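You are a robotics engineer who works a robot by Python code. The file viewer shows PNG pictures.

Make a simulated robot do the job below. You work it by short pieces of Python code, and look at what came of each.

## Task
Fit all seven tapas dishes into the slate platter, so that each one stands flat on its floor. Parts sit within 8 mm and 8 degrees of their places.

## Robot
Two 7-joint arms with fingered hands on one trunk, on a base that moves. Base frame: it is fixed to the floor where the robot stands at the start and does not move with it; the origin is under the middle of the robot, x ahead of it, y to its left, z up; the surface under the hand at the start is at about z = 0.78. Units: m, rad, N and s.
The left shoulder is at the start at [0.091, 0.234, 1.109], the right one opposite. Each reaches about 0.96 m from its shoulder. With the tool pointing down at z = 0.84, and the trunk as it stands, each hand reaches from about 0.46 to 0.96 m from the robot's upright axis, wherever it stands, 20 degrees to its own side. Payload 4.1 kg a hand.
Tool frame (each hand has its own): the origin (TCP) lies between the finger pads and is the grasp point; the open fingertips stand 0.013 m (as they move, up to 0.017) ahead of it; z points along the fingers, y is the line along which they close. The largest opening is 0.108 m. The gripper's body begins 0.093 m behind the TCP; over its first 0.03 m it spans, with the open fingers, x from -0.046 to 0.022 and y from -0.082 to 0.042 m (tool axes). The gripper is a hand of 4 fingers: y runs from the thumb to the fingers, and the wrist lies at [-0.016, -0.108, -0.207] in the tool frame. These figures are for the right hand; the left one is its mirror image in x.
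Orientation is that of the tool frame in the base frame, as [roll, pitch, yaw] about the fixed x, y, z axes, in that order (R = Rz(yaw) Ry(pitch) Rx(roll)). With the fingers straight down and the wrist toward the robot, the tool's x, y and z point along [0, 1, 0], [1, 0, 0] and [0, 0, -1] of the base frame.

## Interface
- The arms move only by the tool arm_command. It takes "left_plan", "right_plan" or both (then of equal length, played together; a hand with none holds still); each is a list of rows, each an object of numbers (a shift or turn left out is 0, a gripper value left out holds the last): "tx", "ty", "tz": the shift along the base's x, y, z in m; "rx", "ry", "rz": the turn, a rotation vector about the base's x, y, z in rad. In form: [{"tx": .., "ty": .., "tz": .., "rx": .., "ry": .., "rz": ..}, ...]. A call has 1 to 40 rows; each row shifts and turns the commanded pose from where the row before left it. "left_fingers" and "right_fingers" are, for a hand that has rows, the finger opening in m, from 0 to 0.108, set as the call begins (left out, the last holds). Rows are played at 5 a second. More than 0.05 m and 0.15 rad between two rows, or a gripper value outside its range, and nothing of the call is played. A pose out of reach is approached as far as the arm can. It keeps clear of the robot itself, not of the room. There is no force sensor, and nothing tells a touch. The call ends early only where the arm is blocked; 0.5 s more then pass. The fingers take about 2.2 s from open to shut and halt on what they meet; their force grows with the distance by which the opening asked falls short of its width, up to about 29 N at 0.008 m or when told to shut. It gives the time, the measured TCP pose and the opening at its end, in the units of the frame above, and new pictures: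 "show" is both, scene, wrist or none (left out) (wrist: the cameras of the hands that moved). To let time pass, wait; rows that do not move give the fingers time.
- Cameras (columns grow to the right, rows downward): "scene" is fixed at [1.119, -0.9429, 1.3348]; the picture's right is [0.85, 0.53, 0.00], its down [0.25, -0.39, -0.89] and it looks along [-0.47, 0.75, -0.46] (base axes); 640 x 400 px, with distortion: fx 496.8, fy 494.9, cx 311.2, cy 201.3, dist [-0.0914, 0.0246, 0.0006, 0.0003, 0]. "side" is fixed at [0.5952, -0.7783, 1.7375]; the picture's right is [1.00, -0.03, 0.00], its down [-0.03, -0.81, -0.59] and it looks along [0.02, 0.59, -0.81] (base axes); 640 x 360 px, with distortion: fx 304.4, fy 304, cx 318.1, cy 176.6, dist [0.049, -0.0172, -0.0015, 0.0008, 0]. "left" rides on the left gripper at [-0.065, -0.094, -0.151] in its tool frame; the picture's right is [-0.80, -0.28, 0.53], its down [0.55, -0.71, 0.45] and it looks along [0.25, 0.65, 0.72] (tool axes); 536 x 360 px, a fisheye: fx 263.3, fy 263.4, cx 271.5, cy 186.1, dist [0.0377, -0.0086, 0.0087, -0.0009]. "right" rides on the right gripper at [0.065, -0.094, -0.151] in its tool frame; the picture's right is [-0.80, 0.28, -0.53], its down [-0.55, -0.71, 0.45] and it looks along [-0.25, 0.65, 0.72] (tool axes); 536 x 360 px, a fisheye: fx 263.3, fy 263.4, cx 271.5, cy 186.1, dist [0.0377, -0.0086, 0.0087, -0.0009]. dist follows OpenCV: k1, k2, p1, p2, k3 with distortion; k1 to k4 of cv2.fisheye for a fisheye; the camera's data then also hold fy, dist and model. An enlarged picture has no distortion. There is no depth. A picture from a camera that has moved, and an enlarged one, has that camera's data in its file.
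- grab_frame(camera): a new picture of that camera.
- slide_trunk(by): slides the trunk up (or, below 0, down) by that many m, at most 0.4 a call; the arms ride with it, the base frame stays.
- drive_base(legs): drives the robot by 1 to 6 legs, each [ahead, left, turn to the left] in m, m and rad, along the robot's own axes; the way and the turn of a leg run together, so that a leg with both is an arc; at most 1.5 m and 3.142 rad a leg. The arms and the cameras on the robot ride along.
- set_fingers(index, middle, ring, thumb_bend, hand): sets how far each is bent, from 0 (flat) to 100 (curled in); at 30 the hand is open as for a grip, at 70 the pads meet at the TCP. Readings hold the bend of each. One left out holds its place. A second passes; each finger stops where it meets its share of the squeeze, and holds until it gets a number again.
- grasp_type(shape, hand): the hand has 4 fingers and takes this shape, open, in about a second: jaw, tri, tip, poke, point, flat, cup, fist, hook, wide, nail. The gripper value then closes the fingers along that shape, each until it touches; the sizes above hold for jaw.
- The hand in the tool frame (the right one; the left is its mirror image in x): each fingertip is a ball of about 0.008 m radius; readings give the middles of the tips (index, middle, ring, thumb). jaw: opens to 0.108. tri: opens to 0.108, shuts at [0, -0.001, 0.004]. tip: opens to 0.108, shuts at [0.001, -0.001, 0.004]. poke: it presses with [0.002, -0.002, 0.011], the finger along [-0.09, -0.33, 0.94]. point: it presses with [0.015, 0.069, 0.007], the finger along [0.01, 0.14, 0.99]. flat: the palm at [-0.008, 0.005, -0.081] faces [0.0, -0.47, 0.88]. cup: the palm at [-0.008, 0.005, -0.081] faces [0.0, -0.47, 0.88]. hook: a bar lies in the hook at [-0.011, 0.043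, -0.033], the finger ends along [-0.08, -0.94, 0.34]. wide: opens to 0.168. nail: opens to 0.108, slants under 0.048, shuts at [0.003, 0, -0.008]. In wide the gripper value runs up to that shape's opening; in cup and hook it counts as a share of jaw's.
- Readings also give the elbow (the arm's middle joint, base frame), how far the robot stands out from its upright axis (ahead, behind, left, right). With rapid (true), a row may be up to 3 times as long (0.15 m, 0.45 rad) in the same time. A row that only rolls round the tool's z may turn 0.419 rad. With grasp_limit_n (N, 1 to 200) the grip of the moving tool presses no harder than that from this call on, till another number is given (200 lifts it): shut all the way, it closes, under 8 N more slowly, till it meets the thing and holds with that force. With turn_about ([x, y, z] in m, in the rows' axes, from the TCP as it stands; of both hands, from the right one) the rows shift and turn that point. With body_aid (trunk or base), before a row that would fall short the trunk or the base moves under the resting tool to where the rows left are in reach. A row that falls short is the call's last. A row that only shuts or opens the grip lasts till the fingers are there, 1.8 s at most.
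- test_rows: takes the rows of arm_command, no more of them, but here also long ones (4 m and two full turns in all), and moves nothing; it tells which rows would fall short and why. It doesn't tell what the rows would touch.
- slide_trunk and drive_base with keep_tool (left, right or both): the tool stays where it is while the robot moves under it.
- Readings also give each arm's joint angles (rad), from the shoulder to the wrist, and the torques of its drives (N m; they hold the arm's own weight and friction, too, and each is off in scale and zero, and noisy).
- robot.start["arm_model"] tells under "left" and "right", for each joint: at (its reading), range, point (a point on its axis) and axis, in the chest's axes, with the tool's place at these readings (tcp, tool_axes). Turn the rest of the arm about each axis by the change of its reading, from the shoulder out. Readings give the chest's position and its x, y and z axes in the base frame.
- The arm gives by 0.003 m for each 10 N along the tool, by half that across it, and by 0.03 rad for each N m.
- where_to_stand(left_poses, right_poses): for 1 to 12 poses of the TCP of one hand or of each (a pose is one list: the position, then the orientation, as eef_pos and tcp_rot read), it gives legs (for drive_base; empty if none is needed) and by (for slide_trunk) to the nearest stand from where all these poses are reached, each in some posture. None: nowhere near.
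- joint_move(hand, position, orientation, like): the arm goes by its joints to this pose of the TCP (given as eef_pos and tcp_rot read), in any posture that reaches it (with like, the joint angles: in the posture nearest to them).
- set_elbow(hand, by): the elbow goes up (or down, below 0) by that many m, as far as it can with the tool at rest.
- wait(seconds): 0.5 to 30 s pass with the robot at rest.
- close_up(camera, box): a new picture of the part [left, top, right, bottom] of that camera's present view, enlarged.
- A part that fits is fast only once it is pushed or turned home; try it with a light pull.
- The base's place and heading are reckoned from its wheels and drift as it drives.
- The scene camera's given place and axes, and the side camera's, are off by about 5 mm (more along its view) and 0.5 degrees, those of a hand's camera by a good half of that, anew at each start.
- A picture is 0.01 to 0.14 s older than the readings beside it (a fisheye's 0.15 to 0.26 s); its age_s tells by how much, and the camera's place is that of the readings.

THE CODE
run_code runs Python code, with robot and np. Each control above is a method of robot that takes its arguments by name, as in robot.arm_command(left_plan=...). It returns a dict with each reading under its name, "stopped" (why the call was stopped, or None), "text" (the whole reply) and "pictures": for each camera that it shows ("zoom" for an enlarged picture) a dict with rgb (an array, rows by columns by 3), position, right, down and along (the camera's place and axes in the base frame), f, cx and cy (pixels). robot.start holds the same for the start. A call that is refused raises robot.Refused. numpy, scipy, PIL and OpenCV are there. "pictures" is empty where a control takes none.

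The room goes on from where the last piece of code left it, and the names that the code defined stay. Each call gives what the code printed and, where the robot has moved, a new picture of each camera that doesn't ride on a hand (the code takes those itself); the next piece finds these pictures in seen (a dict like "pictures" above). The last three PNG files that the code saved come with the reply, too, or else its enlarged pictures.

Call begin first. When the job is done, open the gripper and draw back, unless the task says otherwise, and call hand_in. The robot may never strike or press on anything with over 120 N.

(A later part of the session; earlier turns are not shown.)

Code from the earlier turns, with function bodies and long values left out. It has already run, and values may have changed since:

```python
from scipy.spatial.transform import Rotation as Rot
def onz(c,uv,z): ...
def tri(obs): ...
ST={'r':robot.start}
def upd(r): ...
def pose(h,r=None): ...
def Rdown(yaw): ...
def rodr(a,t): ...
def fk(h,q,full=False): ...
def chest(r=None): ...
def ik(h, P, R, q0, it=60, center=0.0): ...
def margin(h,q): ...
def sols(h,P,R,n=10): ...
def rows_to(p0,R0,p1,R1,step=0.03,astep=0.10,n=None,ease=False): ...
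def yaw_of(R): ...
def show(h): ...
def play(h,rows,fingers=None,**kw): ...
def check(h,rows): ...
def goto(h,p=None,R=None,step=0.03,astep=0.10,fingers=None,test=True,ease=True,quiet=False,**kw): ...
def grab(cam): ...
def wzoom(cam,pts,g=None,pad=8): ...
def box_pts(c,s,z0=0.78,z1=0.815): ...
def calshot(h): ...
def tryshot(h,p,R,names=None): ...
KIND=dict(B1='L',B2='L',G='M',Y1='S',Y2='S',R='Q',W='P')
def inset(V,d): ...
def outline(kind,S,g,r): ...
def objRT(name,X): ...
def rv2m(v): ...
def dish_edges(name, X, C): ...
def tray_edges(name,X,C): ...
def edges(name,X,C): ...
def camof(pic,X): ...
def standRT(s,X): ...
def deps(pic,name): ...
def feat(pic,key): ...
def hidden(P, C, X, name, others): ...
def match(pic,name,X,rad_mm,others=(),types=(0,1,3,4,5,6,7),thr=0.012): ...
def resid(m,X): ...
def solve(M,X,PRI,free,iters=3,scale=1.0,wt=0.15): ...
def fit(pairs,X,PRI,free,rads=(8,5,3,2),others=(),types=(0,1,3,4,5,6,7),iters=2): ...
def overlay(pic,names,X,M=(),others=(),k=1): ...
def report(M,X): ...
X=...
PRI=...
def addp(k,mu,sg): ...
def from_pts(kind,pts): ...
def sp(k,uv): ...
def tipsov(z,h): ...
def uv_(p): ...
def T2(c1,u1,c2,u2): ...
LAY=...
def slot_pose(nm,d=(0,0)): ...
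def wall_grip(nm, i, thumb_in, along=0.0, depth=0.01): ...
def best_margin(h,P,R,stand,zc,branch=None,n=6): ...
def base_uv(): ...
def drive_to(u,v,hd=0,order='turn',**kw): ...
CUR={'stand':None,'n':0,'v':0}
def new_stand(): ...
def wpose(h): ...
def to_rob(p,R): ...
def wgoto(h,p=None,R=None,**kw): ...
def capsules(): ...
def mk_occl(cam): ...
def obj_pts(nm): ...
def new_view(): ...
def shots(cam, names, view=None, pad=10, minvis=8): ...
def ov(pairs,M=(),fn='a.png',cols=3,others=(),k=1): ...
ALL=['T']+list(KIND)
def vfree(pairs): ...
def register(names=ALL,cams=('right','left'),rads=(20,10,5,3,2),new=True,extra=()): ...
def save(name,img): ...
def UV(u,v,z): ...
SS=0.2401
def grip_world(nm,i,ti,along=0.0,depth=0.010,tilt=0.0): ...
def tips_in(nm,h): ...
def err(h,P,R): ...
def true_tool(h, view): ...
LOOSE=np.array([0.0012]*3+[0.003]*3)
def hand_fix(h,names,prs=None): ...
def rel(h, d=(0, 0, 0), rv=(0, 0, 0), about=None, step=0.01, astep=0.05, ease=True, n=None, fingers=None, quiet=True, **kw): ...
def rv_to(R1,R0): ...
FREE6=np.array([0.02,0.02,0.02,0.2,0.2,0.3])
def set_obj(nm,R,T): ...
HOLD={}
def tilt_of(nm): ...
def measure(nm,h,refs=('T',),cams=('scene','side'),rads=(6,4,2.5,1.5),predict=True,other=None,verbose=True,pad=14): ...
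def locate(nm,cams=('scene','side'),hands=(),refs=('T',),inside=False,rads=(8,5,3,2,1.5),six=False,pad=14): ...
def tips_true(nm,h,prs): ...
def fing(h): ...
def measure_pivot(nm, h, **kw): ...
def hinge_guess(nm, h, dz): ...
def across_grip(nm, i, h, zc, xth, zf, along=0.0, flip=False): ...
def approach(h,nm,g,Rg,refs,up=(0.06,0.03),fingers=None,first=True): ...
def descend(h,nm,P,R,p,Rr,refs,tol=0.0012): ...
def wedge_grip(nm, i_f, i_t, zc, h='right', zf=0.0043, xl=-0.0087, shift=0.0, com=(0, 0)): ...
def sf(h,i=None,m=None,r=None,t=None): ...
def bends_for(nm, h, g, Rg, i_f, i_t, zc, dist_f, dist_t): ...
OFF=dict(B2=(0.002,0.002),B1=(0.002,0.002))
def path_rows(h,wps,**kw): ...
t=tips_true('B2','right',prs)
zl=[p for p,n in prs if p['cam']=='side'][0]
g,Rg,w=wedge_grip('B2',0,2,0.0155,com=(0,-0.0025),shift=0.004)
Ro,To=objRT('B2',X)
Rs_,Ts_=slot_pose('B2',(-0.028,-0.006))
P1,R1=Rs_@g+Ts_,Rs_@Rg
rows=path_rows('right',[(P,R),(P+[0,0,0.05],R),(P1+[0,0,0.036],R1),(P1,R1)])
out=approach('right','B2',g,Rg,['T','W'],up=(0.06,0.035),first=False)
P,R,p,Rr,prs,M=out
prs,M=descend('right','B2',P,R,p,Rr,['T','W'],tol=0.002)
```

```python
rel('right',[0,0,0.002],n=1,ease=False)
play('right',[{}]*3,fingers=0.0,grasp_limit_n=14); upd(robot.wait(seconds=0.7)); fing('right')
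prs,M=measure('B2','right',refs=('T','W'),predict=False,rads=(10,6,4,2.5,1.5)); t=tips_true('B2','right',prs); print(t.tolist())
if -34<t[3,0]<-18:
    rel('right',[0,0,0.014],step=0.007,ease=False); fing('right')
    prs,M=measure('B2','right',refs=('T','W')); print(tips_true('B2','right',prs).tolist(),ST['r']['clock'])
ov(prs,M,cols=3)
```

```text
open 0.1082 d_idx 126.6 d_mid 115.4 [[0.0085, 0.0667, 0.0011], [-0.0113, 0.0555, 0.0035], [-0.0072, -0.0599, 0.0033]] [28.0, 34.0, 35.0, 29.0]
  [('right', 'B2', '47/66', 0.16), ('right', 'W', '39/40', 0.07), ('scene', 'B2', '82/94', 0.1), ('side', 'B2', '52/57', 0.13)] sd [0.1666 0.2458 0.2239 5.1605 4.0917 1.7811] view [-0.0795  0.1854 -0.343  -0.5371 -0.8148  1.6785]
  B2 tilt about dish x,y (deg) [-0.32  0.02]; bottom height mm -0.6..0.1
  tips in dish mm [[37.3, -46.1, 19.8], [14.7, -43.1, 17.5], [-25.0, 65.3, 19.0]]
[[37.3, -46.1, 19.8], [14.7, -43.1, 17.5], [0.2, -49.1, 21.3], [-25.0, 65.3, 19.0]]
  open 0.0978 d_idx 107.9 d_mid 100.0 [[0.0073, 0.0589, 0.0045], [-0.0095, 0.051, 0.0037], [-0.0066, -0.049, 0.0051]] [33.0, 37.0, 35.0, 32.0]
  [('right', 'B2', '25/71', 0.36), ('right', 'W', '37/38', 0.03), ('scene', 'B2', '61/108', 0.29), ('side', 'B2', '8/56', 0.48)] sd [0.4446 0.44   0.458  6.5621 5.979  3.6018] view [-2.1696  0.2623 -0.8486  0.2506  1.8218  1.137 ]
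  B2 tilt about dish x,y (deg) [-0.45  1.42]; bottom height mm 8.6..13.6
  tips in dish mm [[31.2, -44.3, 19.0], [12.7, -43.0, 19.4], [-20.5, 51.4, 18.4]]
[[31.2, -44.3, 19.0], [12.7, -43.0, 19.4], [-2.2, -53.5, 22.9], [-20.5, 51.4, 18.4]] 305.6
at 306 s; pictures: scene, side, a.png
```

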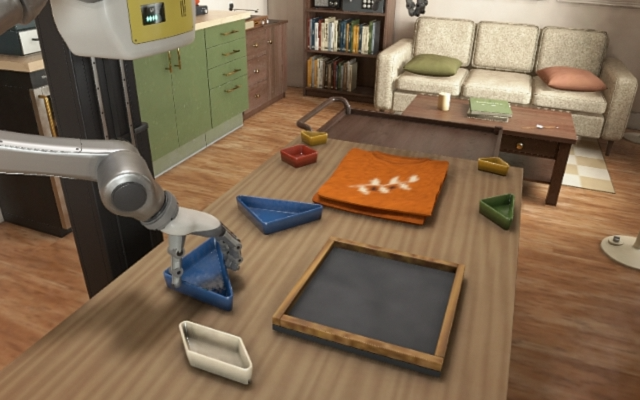

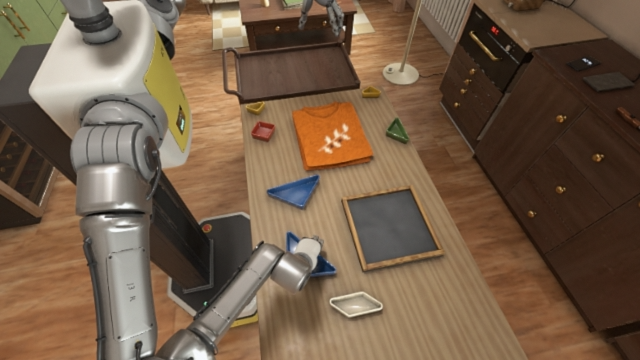

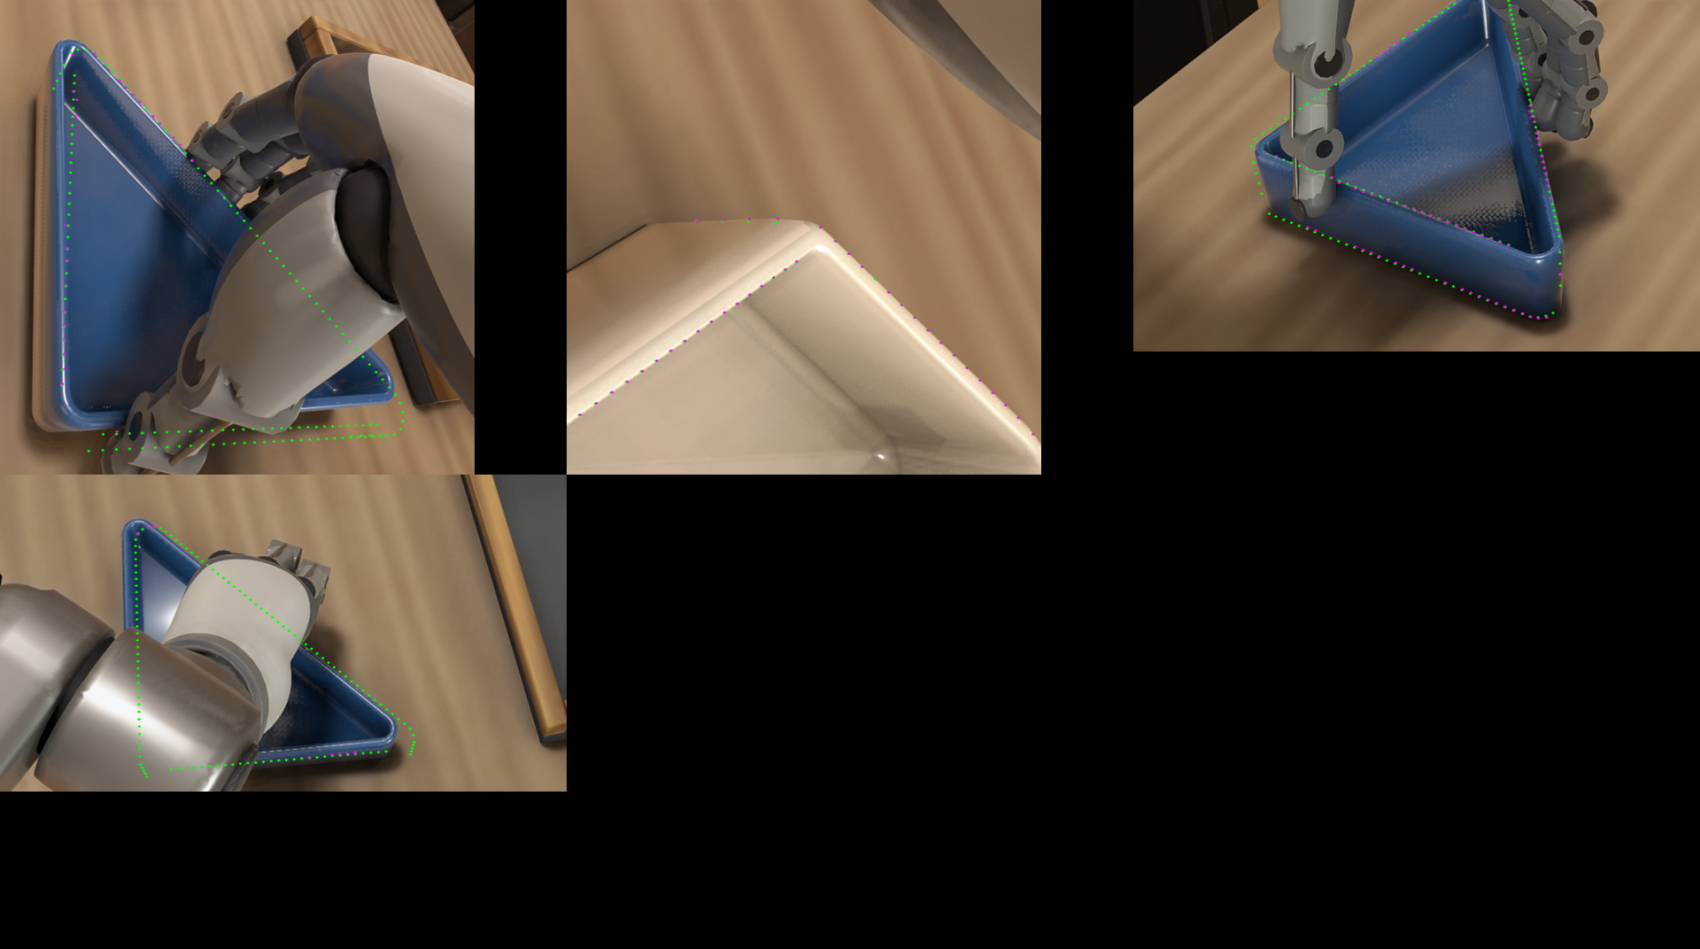

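```python
Rb,Tb=objRT('B2',X); Rb=rodr([0,0,1],X['B2'][5]); set_obj('B2',Rb,Tb+Rb@np.array([0.012,-0.002,0])-[0,0,0.008])
prs,M=measure('B2','right',refs=('W',),predict=False,rads=(14,10,6,4,2.5,1.5)); print(tips_true('B2','right',prs).tolist())
ov(prs,M,cols=2)
```

```text
[('right', 'B2', '27/65', 0.44), ('right', 'W', '33/38', 0.15), ('scene', 'B2', '71/101', 0.22), ('side', 'B2', '36/55', 0.25)] sd [0.2494 0.3191 0.3451 5.6654 5.5441 2.1446] view [-5.5071 -0.5175 -0.1438 -3.679   0.5657  7.7778]
  B2 tilt about dish x,y (deg) [-1.37 -0.04]; bottom height mm 1.5..4.2
  tips in dish mm [[22.1, -40.8, 25.5], [3.5, -39.4, 26.5], [-29.4, 55.0, 28.2]]
[[22.1, -40.8, 25.5], [3.5, -39.4, 26.5], [-11.2, -50.0, 30.3], [-29.4, 55.0, 28.2]]
at 306 s; pictures: a.png
```

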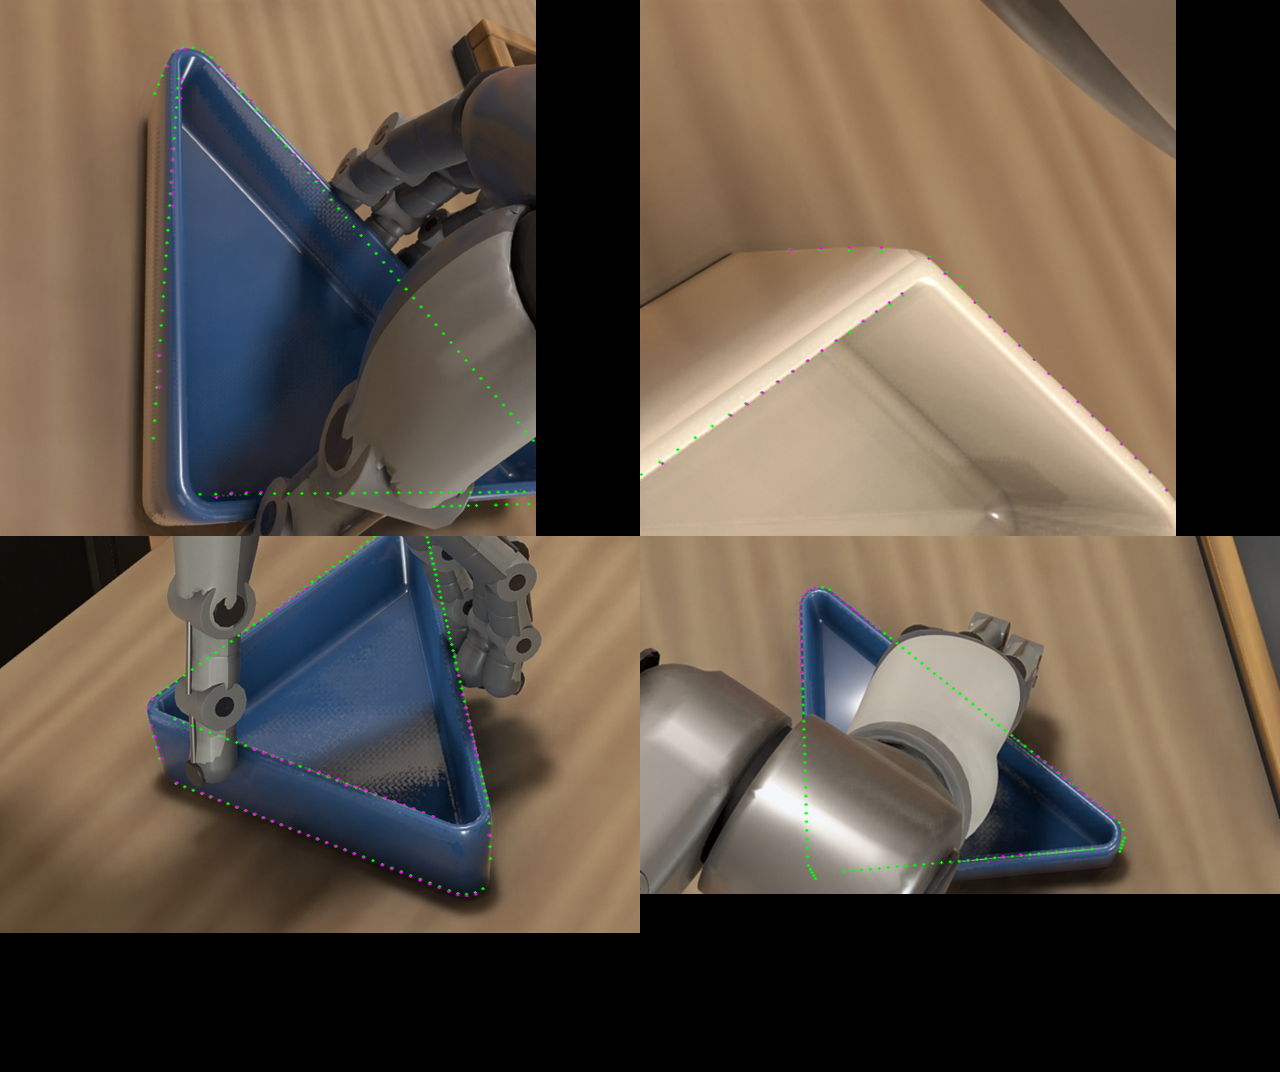

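```python
rel('right',[0,0,-0.003],n=1,ease=False)
play('right',[{}]*2,fingers=0.125,grasp_limit_n=200); upd(robot.wait(seconds=0.5)); rel('right',[0,0,0.06],step=0.012)
prs,M=locate('B2',hands=['right'],refs=('T','W'),rads=(12,8,5,3,2,1.5))
print(uv_([*X['B2'][:2],0]),np.degrees(X['B2'][5])-10)
upd(robot.grasp_type(shape='tri',hand='right'))
g,Rg=wall_grip('B2',0,True,depth=0.014); Rg=Rg@rodr([1,0,0],np.radians(15)); g=g+[0,0.0005,0]
g=g+np.array([0,0,-0.0035])-Rg[:,2]*0.0035
out=approach('right','B2',g,Rg,['T','W'],fingers=0.022,up=(0.06,0.032))
P,R,p,Rr,prs,M=out; prs,M=descend('right','B2',P,R,p,Rr,['T','W'],tol=0.002); show('right')
play('right',[{}]*2,fingers=0.0,grasp_limit_n=18)
for k in range(3):
    upd(robot.wait(seconds=0.7)); fing('right'); prs,M=measure('B2','right',predict=False,rads=(10,6,4,2.5,1.5))
ov(prs,M,cols=2)
```

```text
B2 [ 559.3143 -411.7978    0.        0.        0.     2411.2683] [('scene', 'B2', '136/156', 0.05), ('side', 'B2', '35/39', 0.12), ('right', 'B2', '80/87', 0.1), ('right', 'W', '31/31', 0.03)] sd [0.124  0.1226 0.001  0.001  0.001  1.2696]
[ 0.4793 -0.5027  0.    ] 128.15549816640686
right pos [ 0.5831 -0.3895  0.8606] yaw 48.33 zaxis [-0.1727 -0.1925 -0.966 ] open 0.0248 q [ 0.06  0.96 -0.68  2.32  0.61 -1.25  0.34] elb [0.3488, -0.709, 1.0899] t 313.3
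  hand fix mm [-0.7346 -1.2999 -0.1692] deg [ 0.044  -0.1448  0.1022] [('B2', 102, 0.11), ('T', 40, 0.18), ('W', 107, 0.07)]
  hand fix mm [ 0.014  -1.705   2.1703] deg [-0.0825 -0.0538  0.0299] [('B2', 99, 0.09), ('T', 46, 0.11), ('W', 96, 0.03)]
  left to go [ -0.068    0.7849 -33.4758] [-0.0243 -0.1519  0.2176]
  hand fix mm [0.0674 0.0189 2.2989] deg [ 0.0467 -0.109   0.0088] [('B2', 96, 0.07), ('T', 41, 0.14), ('W', 79, 0.09)]
  off [-0.2043  0.2531  0.1043] [ 0.1537  0.0969 -0.2384]
  tips [[9.9, -53.9, 12.0], [-9.1, -53.0, 11.8], [-26.8, -44.3, 80.7], [-1.0, -17.7, 22.3]]
right pos [ 0.5828 -0.3912  0.7978] yaw 47.79 zaxis [-0.1767 -0.1902 -0.9657] open 0.0224 q [ 0.03  0.89 -0.74  2.17  0.53 -1.14  0.29] elb [0.3345, -0.6957, 1.0651] t 316.4
  open 0.002 d_idx 15.8 d_mid 14.0 [[0.0097, 0.0073, 0.0041], [-0.0105, 0.0055, 0.0043], [0.0014, -0.0085, 0.0018]] [70.0, 70.0, 100.0, 68.0]
  [('right', 'B2', '109/135', 0.07), ('right', 'T', '47/61', 0.11), ('scene', 'B2', '104/127', 0.13), ('side', 'B2', '36/50', 0.17)] sd [0.1888 0.286  0.2092 4.2784 2.9268 1.4165] view [-0.2059 -0.6254  0.7611 -0.3725 -1.5217  0.6538]
  B2 tilt about dish x,y (deg) [0.11 0.17]; bottom height mm -0.4..0.2
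  tips in dish mm [[8.0, -42.6, 12.9], [-12.2, -41.1, 13.1], [-0.5, -28.0, 19.1]]
  open 0.002 d_idx 15.8 d_mid 14.0 [[0.0097, 0.0073, 0.0041], [-0.0105, 0.0055, 0.0043], [0.0014, -0.0085, 0.0018]] [70.0, 70.0, 100.0, 68.0]
  [('right', 'B2', '109/134', 0.07), ('right', 'T', '49/61', 0.1), ('scene', 'B2', '107/127', 0.14), ('side', 'B2', '36/50', 0.1)] sd [0.1747 0.2724 0.2045 4.4798 2.8876 1.375 ] view [-0.1489 -0.4936  0.7597 -0.3764 -1.5958  0.393 ]
  B2 tilt about dish x,y (deg) [0.03 0.15]; bottom height mm -0.3..0.2
  tips in dish mm [[8.1, -42.6, 12.9], [-12.1, -41.1, 13.0], [-0.4, -28.0, 19.1]]
  open 0.002 d_idx 15.8 d_mid 14.0 [[0.0097, 0.0073, 0.0041], [-0.0105, 0.0055, 0.0043], [0.0014, -0.0085, 0.0018]] [70.0, 70.0, 100.0, 68.0]
  [('right', 'B2', '106/134', 0.05), ('right', 'T', '51/61', 0.09), ('scene', 'B2', '101/127', 0.13), ('side', 'B2', '38/50', 0.11)] sd [0.1754 0.2722 0.207  4.46   2.9248 1.3778] view [-0.1553 -0.6241  0.8088 -0.3842 -1.5972  0.6434]
  B2 tilt about dish x,y (deg) [0.03 0.15]; bottom height mm -0.3..0.2
  tips in dish mm [[8.1, -42.5, 12.9], [-12.1, -41.1, 13.0], [-0.5, -28.0, 19.1]]
at 320 s; pictures: scene, side, a.png
```

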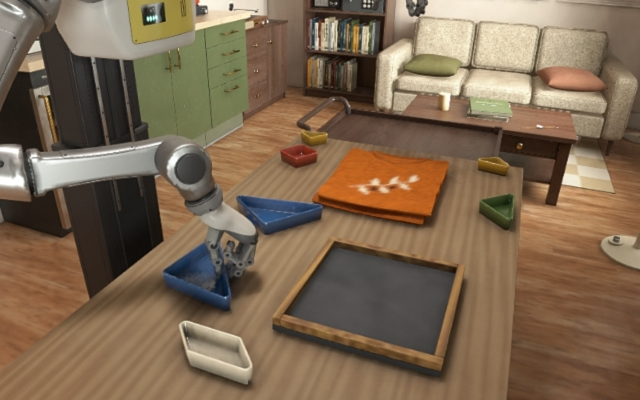

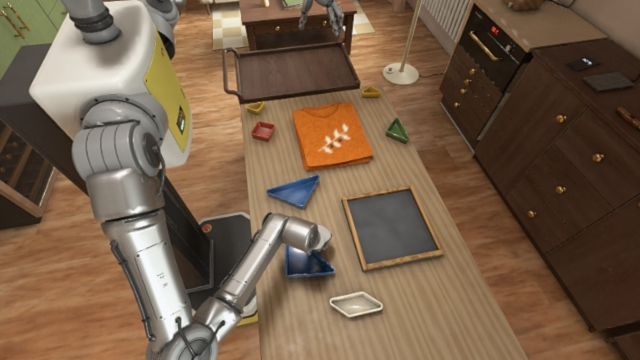

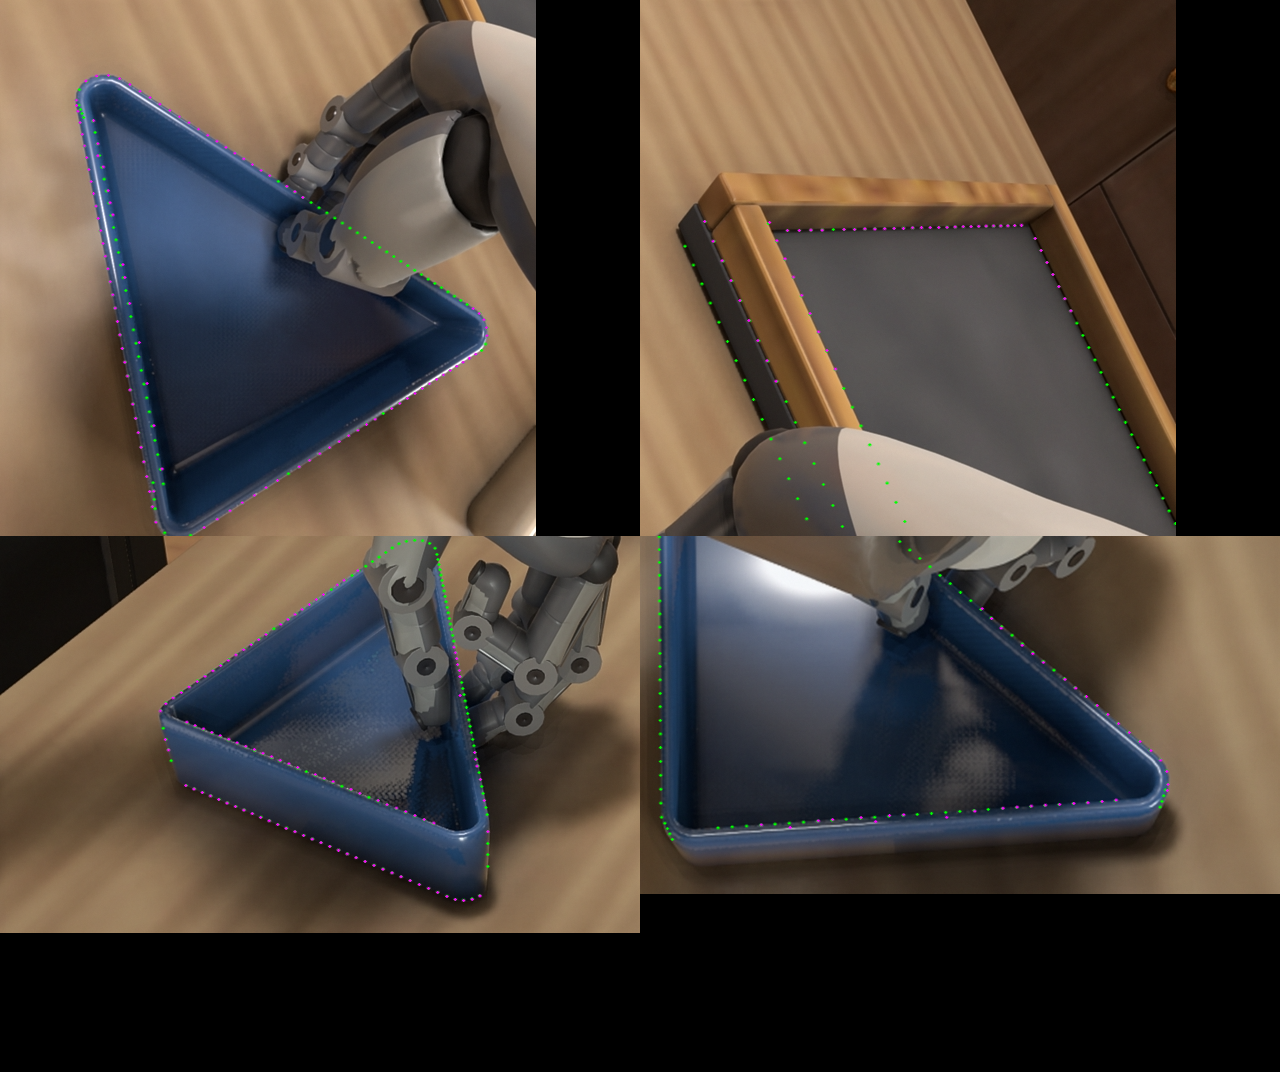

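```python
def fit_multi(nm,h,guesses,refs=('T',),cams=('scene','side'),rads=(6,4,2.5,1.5),pad=22):
    # same pictures, several start guesses; keep the one with most edge points that agree
    set_obj(nm,*guesses[len(guesses)//2])
    prs=shots(h,[nm]+list(refs),pad=pad); v=prs[0][0]['view']; PRI[v]=(np.zeros(6),LOOSE)
    for c in cams: prs+=shots(c,[nm],pad=pad)
    best=None
    for G in guesses:
        set_obj(nm,*G); X[v][:]=0; PRI[nm]=(X[nm].copy(),FREE6)
        fit(prs,X,PRI,[nm,v],rads=rads[:-2],others=ALL); M,sd=fit(prs,X,PRI,[nm,v],rads=rads[-2:],others=ALL,types=range(8))
        Mn=[m for m in M if m['name']==nm]; sc=sum((np.abs(resid(m,X)/m['ppm'])<0.4).sum() for m in Mn); tot=sum(m['nvis'] for m in Mn)
        if best is None or sc>best[0]: best=(sc,tot,X[nm].copy(),X[v].copy(),M)
        if sc>0.62*tot and sc>60: break
    X[nm][:]=best[2]; X[v][:]=best[3]
    p,R=wpose(h); Ro,To=objRT(nm,X); HOLD[nm]=(R.T@Ro,R.T@(To-p)); CUR['q']=best[0]/max(best[1],1)
    print('  t=%.1f fit %d/%d'%(ST['r']['clock'],best[0],best[1]),tilt_of(nm),'tips',tips_true(nm,h,prs)[[0,1,3]].tolist())
    return prs,best[4]
def follow(nm,h,sags=(0,)):
    # guesses: the dish rides with the tool, sagging about the tool's x through the pinch
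    p,R=wpose(h); a,b=HOLD[nm]; Ro,To=R@a,p+R@b; c=p+R[:,2]*0.0035; out=[]
    d=(To-c)*[1,1,0]; ax=R[:,0]*np.sign(np.cross([0,0,1],d)@R[:,0])
    for s in sags:
        dR=rodr(ax,np.radians(s)); out.append((dR@Ro,c+dR@(To-c)))
    return out
for k in range(3):
    rel('right',[0,0,0.008],step=0.004,ease=False); fing('right')
    prs,M=fit_multi('B2','right',follow('B2','right',(2,4,0)))
    t=tips_true('B2','right',prs)
    if t[3,2]>25 or CUR['q']<0.4: break
ov(prs,M,cols=2)
```

```text
open 0.0023 d_idx 16.1 d_mid 14.3 [[0.0097, 0.0073, 0.0041], [-0.0105, 0.0055, 0.0043], [0.0007, -0.0088, 0.0037]] [70.0, 70.0, 100.0, 68.0]
  t=321.1 fit 221/296 tilt about dish x,y (deg) [-3.66  0.15]; bottom height mm 1.2..8.4 tips [[9.9, -43.5, 11.4], [-10.4, -42.6, 11.7], [0.2, -28.7, 16.8]]
  open 0.0014 d_idx 15.4 d_mid 15.2 [[0.0097, 0.0066, 0.0035], [-0.0096, 0.0064, 0.0036], [0.0007, -0.0088, 0.0037]] [70.0, 70.0, 100.0, 68.0]
  t=322.0 fit 216/300 tilt about dish x,y (deg) [-4.15 -1.47]; bottom height mm 8.4..18.7 tips [[10.0, -42.1, 10.5], [-9.3, -42.7, 10.9], [0.5, -27.9, 15.6]]
  open 0.0014 d_idx 15.4 d_mid 15.3 [[0.0097, 0.0066, 0.0035], [-0.008, 0.0065, 0.0042], [0.0007, -0.0088, 0.0037]] [70.0, 70.0, 100.0, 68.0]
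  t=322.9 fit 221/296 tilt about dish x,y (deg) [-4.25 -1.61]; bottom height mm 16.2..26.9 tips [[7.6, -42.9, 12.3], [-10.1, -43.3, 12.1], [-1.8, -28.6, 17.4]]
at 323 s; pictures: scene, side, a.png
```

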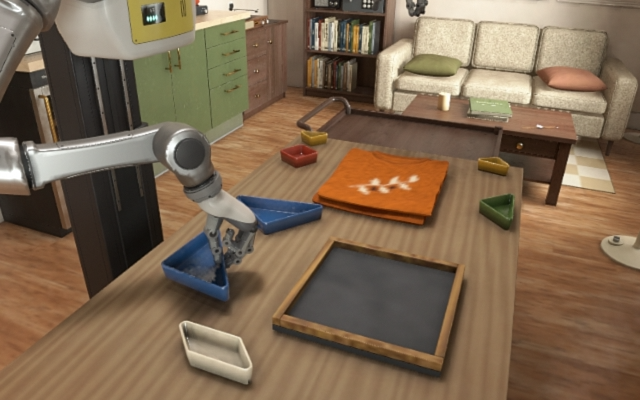

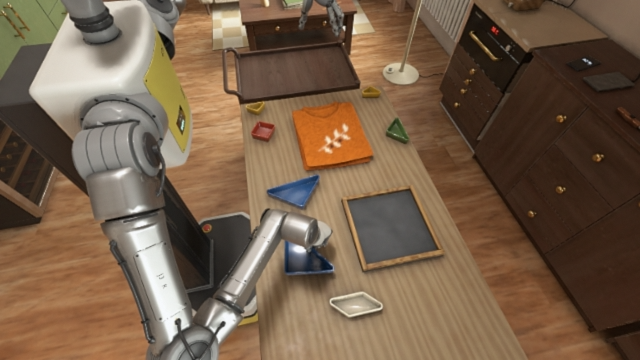

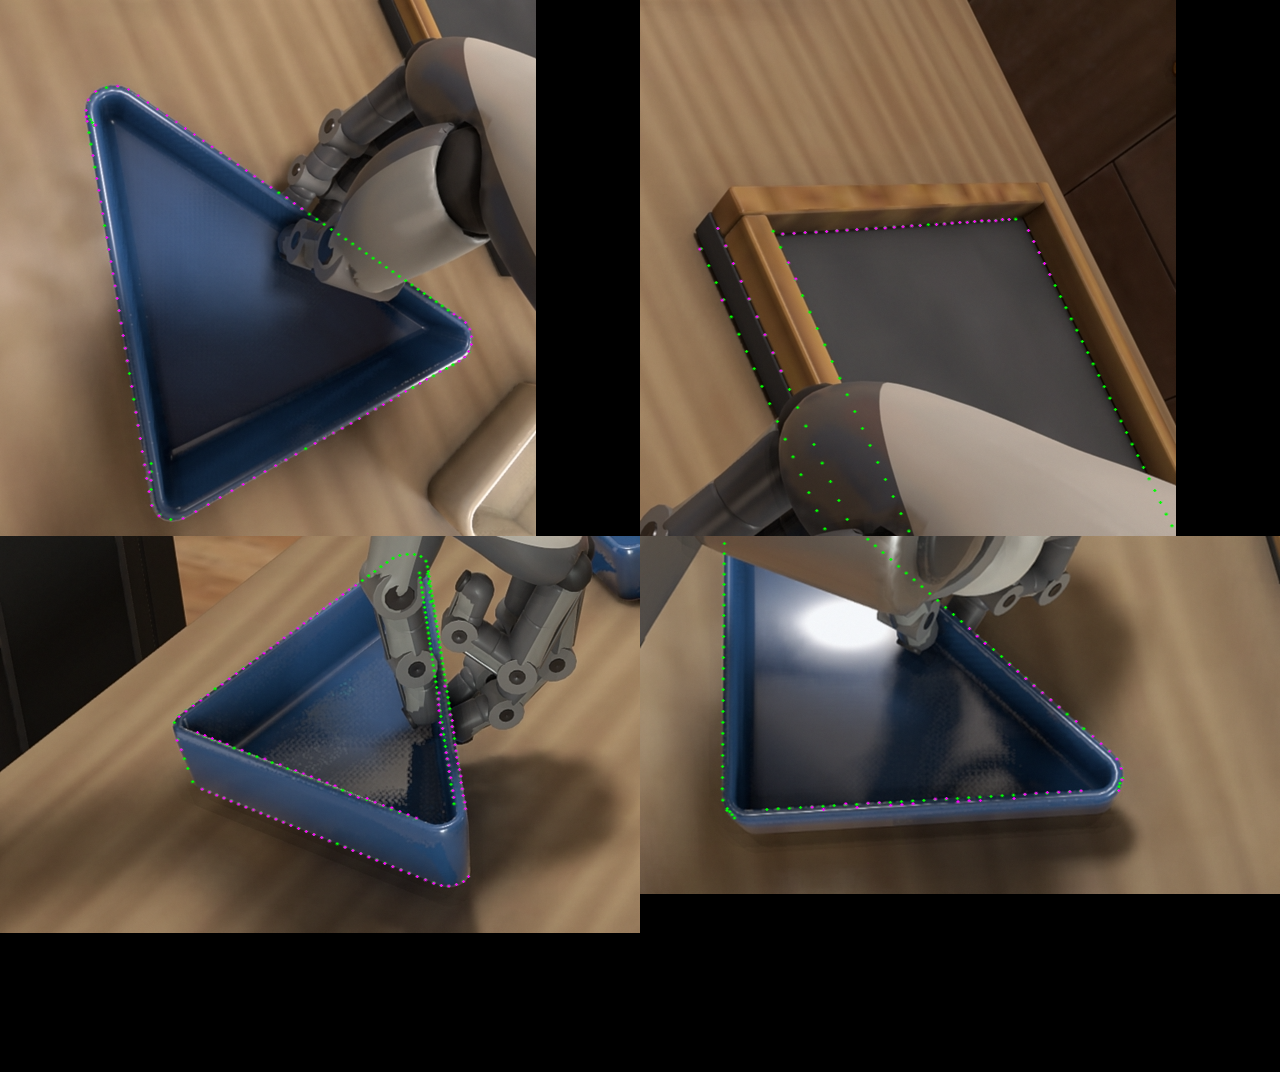

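```python
rel('right',[0,0,-0.009],step=0.0045,ease=False)
for k in range(3):
    prs,M=fit_multi('B2','right',follow('B2','right',(0,2,-2)))
    t=tips_true('B2','right',prs)
    if t[3,2]>25 or CUR['q']<0.4: break
    if k<2: upd(robot.wait(seconds=5))
fing('right'); print(HOLD['B2'])
```

```text
t=323.8 fit 211/301 tilt about dish x,y (deg) [-4.09 -0.75]; bottom height mm 7.3..16.3 tips [[8.9, -41.6, 13.3], [-9.4, -41.3, 13.2], [-0.7, -27.0, 19.0]]
  t=328.8 fit 229/271 tilt about dish x,y (deg) [-4.77  0.99]; bottom height mm 6.0..16.7 tips [[9.4, -41.3, 13.3], [-10.4, -41.6, 13.2], [-0.6, -26.9, 18.8]]
  t=333.8 fit 212/296 tilt about dish x,y (deg) [-4.92 -0.23]; bottom height mm 6.5..16.2 tips [[10.3, -41.4, 13.4], [-10.4, -41.6, 12.7], [-0.2, -25.8, 20.2]]
  open 0.002 d_idx 17.5 d_mid 16.7 [[0.0105, 0.0069, 0.0032], [-0.0102, 0.0061, 0.0041], [0.001, -0.0106, 0.0022]] [70.0, 70.0, 100.0, 68.0]
(array([[ 0.9982,  0.0597,  0.0031],
       [ 0.0572, -0.9397, -0.3371],
       [-0.0172,  0.3367, -0.9415]]), array([ 0.0021, -0.0288,  0.0288]))
at 334 s; pictures: scene, side, 854_zoom.png, 855_zoom.png, 856_zoom.png
```

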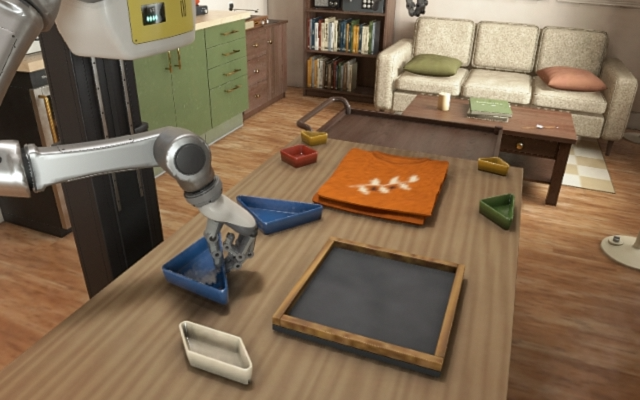

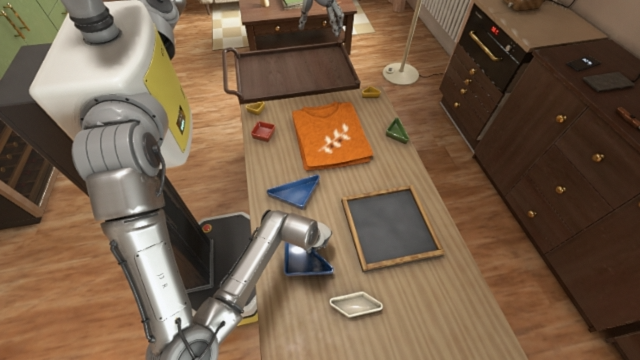

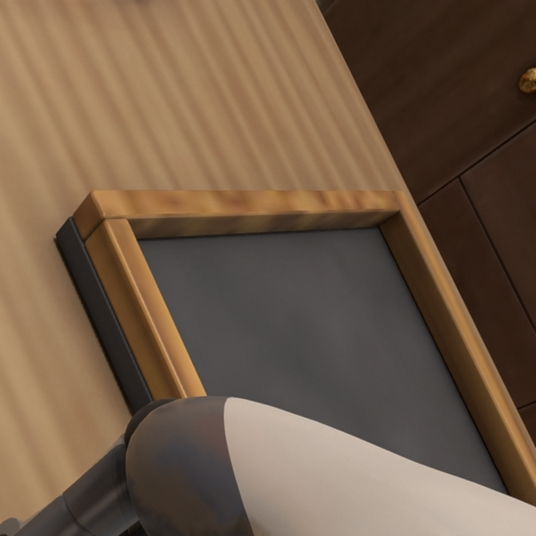

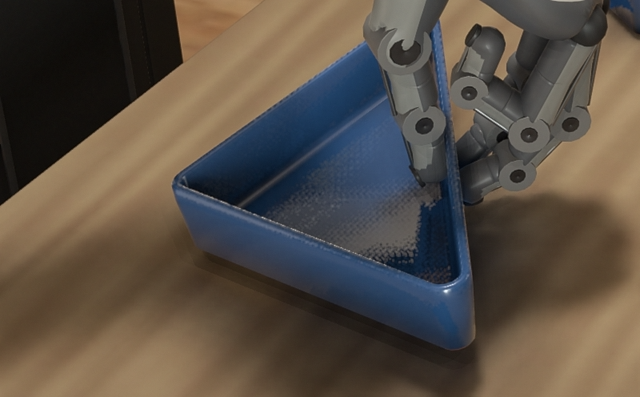

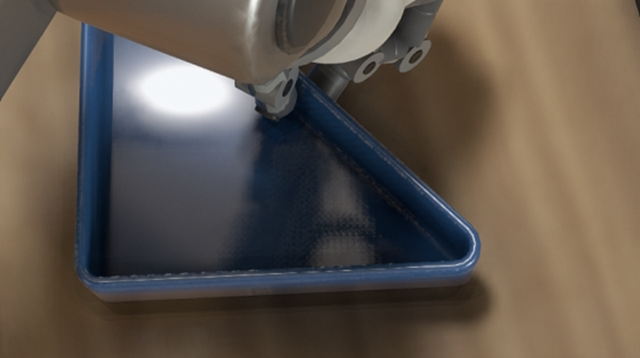

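```python
KROT=-90
SLOT=dict(B2='LB',B1='LA',Y1='S1',R='Q',Y2='S2',W='P',G='M')
def slot_pose(nm,d=(0,0),dyaw=0):
    V,a=LAY[SLOT[nm]]; c=rodr([0,0,1],np.radians(KROT))[:2,:2]@((np.mean(V,0)-2)*SS/4)+np.array(d); R,T=objRT('T',X)
    return R@rodr([0,0,1],np.radians(a+KROT+dyaw)), T+R@np.r_[c,X['tshape'][2]]
def slot_err(nm):
    Rs,Ts=slot_pose(nm); R,T=objRT(nm,X); Rt,_=objRT('T',X); sym={'Q':90,'P':180}.get(KIND[nm],360)
    a=np.degrees(X[nm][5]-np.arctan2(Rs[1,0],Rs[0,0])); a=(a+sym/2)%sym-sym/2
    return np.r_[(T-Ts)@Rt*1000,a]
def tool_for(nm,Ro,To):
    a,b=HOLD[nm]; R=Ro@a.T; return To-R@b,R
def smooth_rows(h,wps,vmax=0.03,amax=0.09):
    p,R=pose(h); rows=[]
    for P,RR in wps:
        a,b=to_rob(P,RR); rows+=rows_to(p,R,a,b,vmax,amax,ease=True); p,R=a,b
    return rows
def carry(h,wps,vmax=0.03,amax=0.09):
    rows=smooth_rows(h,wps,vmax,amax); assert len(rows)<=40,len(rows)
    ok,t=check(h,rows)
    if not ok: print('NOT MOVED',t); return False
    play(h,rows); show(h); return True
Ro,To=objRT('B2',X); Rl=rodr([0,0,1],X['B2'][5])
Rs_,Ts_=slot_pose('B2',(-0.045,0.0))
w1=tool_for('B2',Rl,np.r_[To[:2],X['zt'][0]+0.048]); w2=tool_for('B2',Rs_,Ts_+[0,0,0.034]); w3=tool_for('B2',Rs_,Ts_)
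print(check('right',smooth_rows('right',[w1,w2,w3])))
if carry('right',[w1,w2]):
    prs,M=fit_multi('B2','right',follow('B2','right',(0,2,-2))); print(slot_err('B2')); ov(prs,M,cols=2)
```

```text
(True, 'every row is in reach\nright fingertips at the last pose, as now bent (base frame): [[0.928, -0.283, 0.805], [0.932, -0.303, 0.805], [0.95, -0.316, 0.88], [0.915, -0.296, 0.813]]')
right pos [ 0.9253 -0.2939  0.8441] yaw 13.45 zaxis [-0.3286 -0.0862 -0.9405] open 0.0019 q [ 0.85  0.42 -0.71  0.99  0.71 -1.23  0.47] elb [0.5838, -0.4534, 1.1117] t 338.1
  t=338.1 fit 227/312 tilt about dish x,y (deg) [0.79 0.99]; bottom height mm 44.2..47.8 tips [[7.9, -41.9, 12.4], [-11.1, -42.4, 12.2], [-0.3, -27.7, 19.2]]
[-45.3936   1.3055  32.7845   0.4821]
at 338 s; pictures: scene, side, a.png
```

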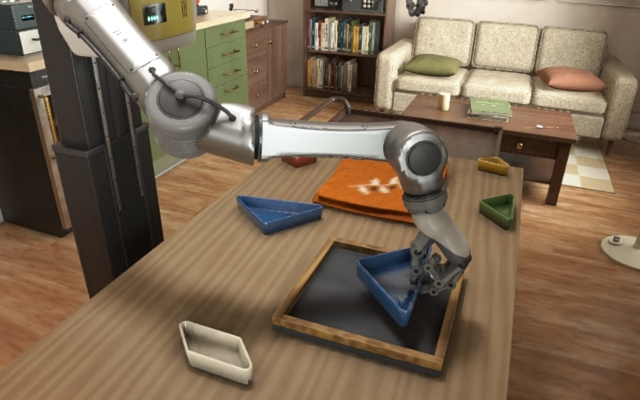

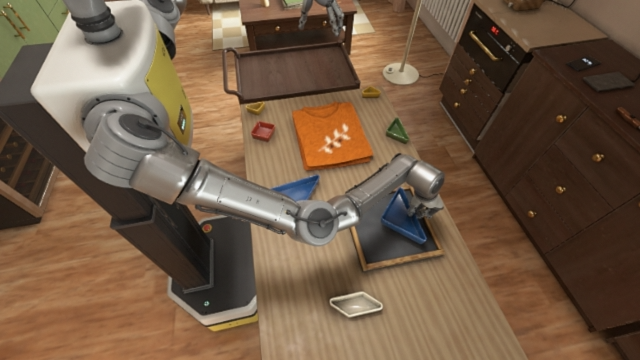

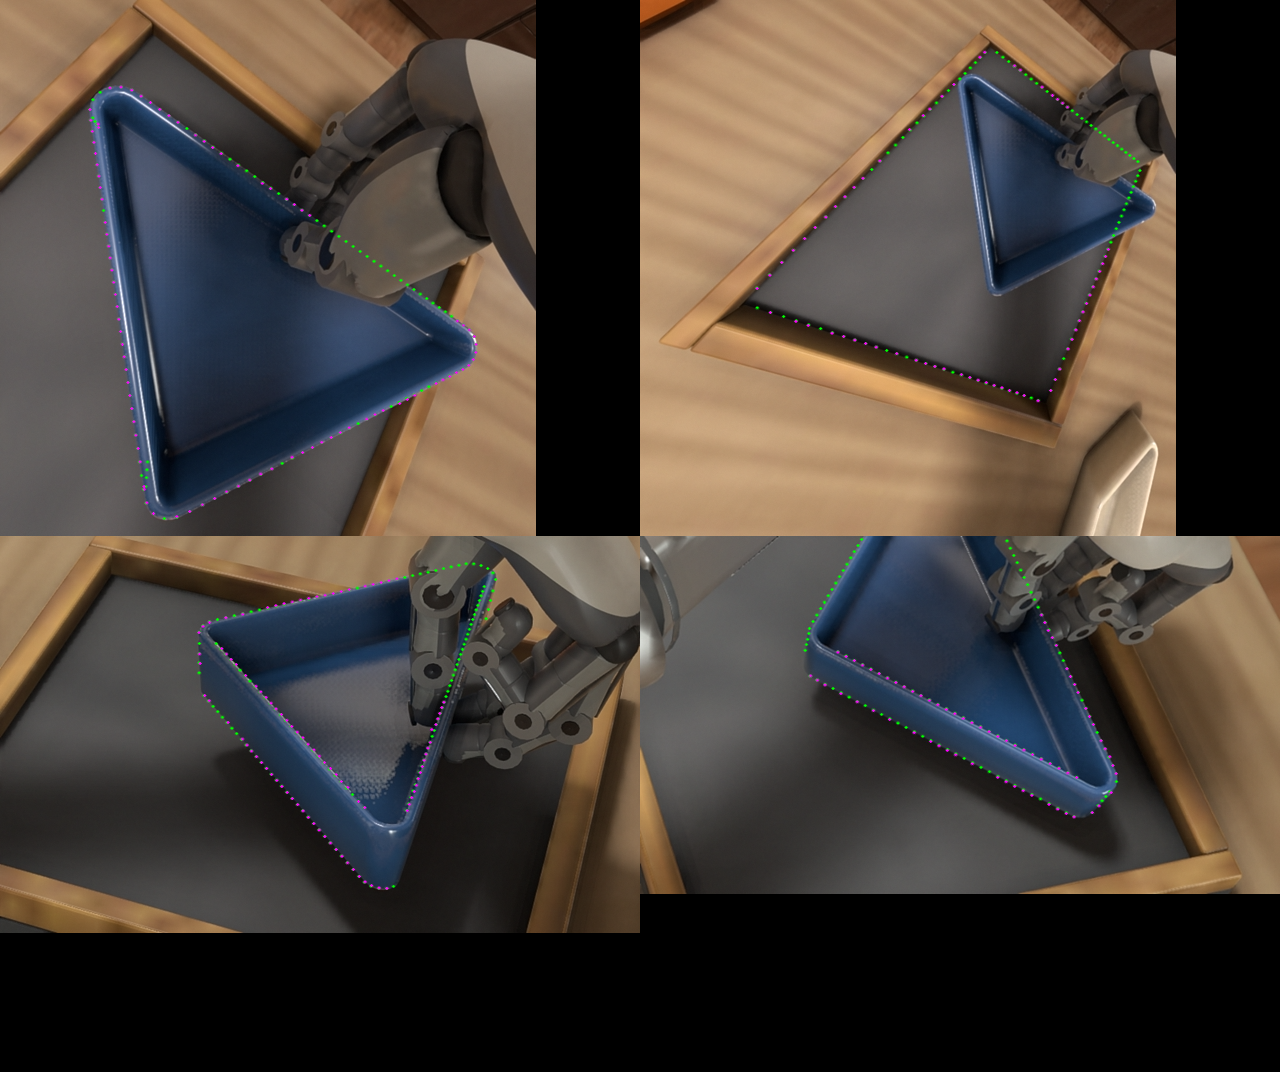

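```python
def move_dish(nm,h,Ro,To,step=0.008,astep=0.04,**kw):
    # relative move that takes the held dish from its measured pose to (Ro,To)
    R0,T0=objRT(nm,X); dR=Ro@R0.T; p,_=wpose(h); d=To+dR@(p-T0)-p
    return rel(h,d,Rot.from_matrix(dR).as_rotvec(),step=step,astep=astep,**kw)
def bottom(nm):
    R,T=objRT(nm,X); V=outline(KIND[nm],SS,0.0032,(0.008,)*3)[0]; z=(np.c_[V,np.zeros(len(V))]@R.T+T)[:,2]-X['zt'][0]; return z.min(),z.max()
Rs_,Ts_=slot_pose('B2',(-0.046,0.0))
move_dish('B2','right',Rs_@rodr([1,0,0],np.radians(-2)),Ts_+[0,0,0.007])
prs,M=fit_multi('B2','right',follow('B2','right',(0,2,-2))); print(slot_err('B2'))
lo,hi=bottom('B2'); rel('right',[0,0,-(hi-X['tshape'][2])+0.0003],step=0.003)
set_obj('B2',rodr([0,0,1],X['B2'][5]),np.r_[X['B2'][:2],X['zt'][0]+X['tshape'][2]])
prs,M=fit_multi('B2','right',[objRT('B2',X)]); print(slot_err('B2'))
ov(prs,M,cols=2)
```

```text
t=340.5 fit 207/287 tilt about dish x,y (deg) [-2.04 -0.31]; bottom height mm 19.2..23.6 tips [[7.5, -42.2, 12.4], [-11.5, -42.6, 12.3], [-0.6, -28.0, 19.2]]
[-46.0443  -0.1383   8.1401  -0.0502]
  t=342.2 fit 222/301 tilt about dish x,y (deg) [-0.16 -0.21]; bottom height mm 14.2..14.9 tips [[7.6, -42.6, 11.9], [-11.4, -43.0, 11.8], [-0.6, -28.2, 18.3]]
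[-46.9257  -0.6348   0.8229  -0.0679]
at 342 s; pictures: scene, side, a.png
```

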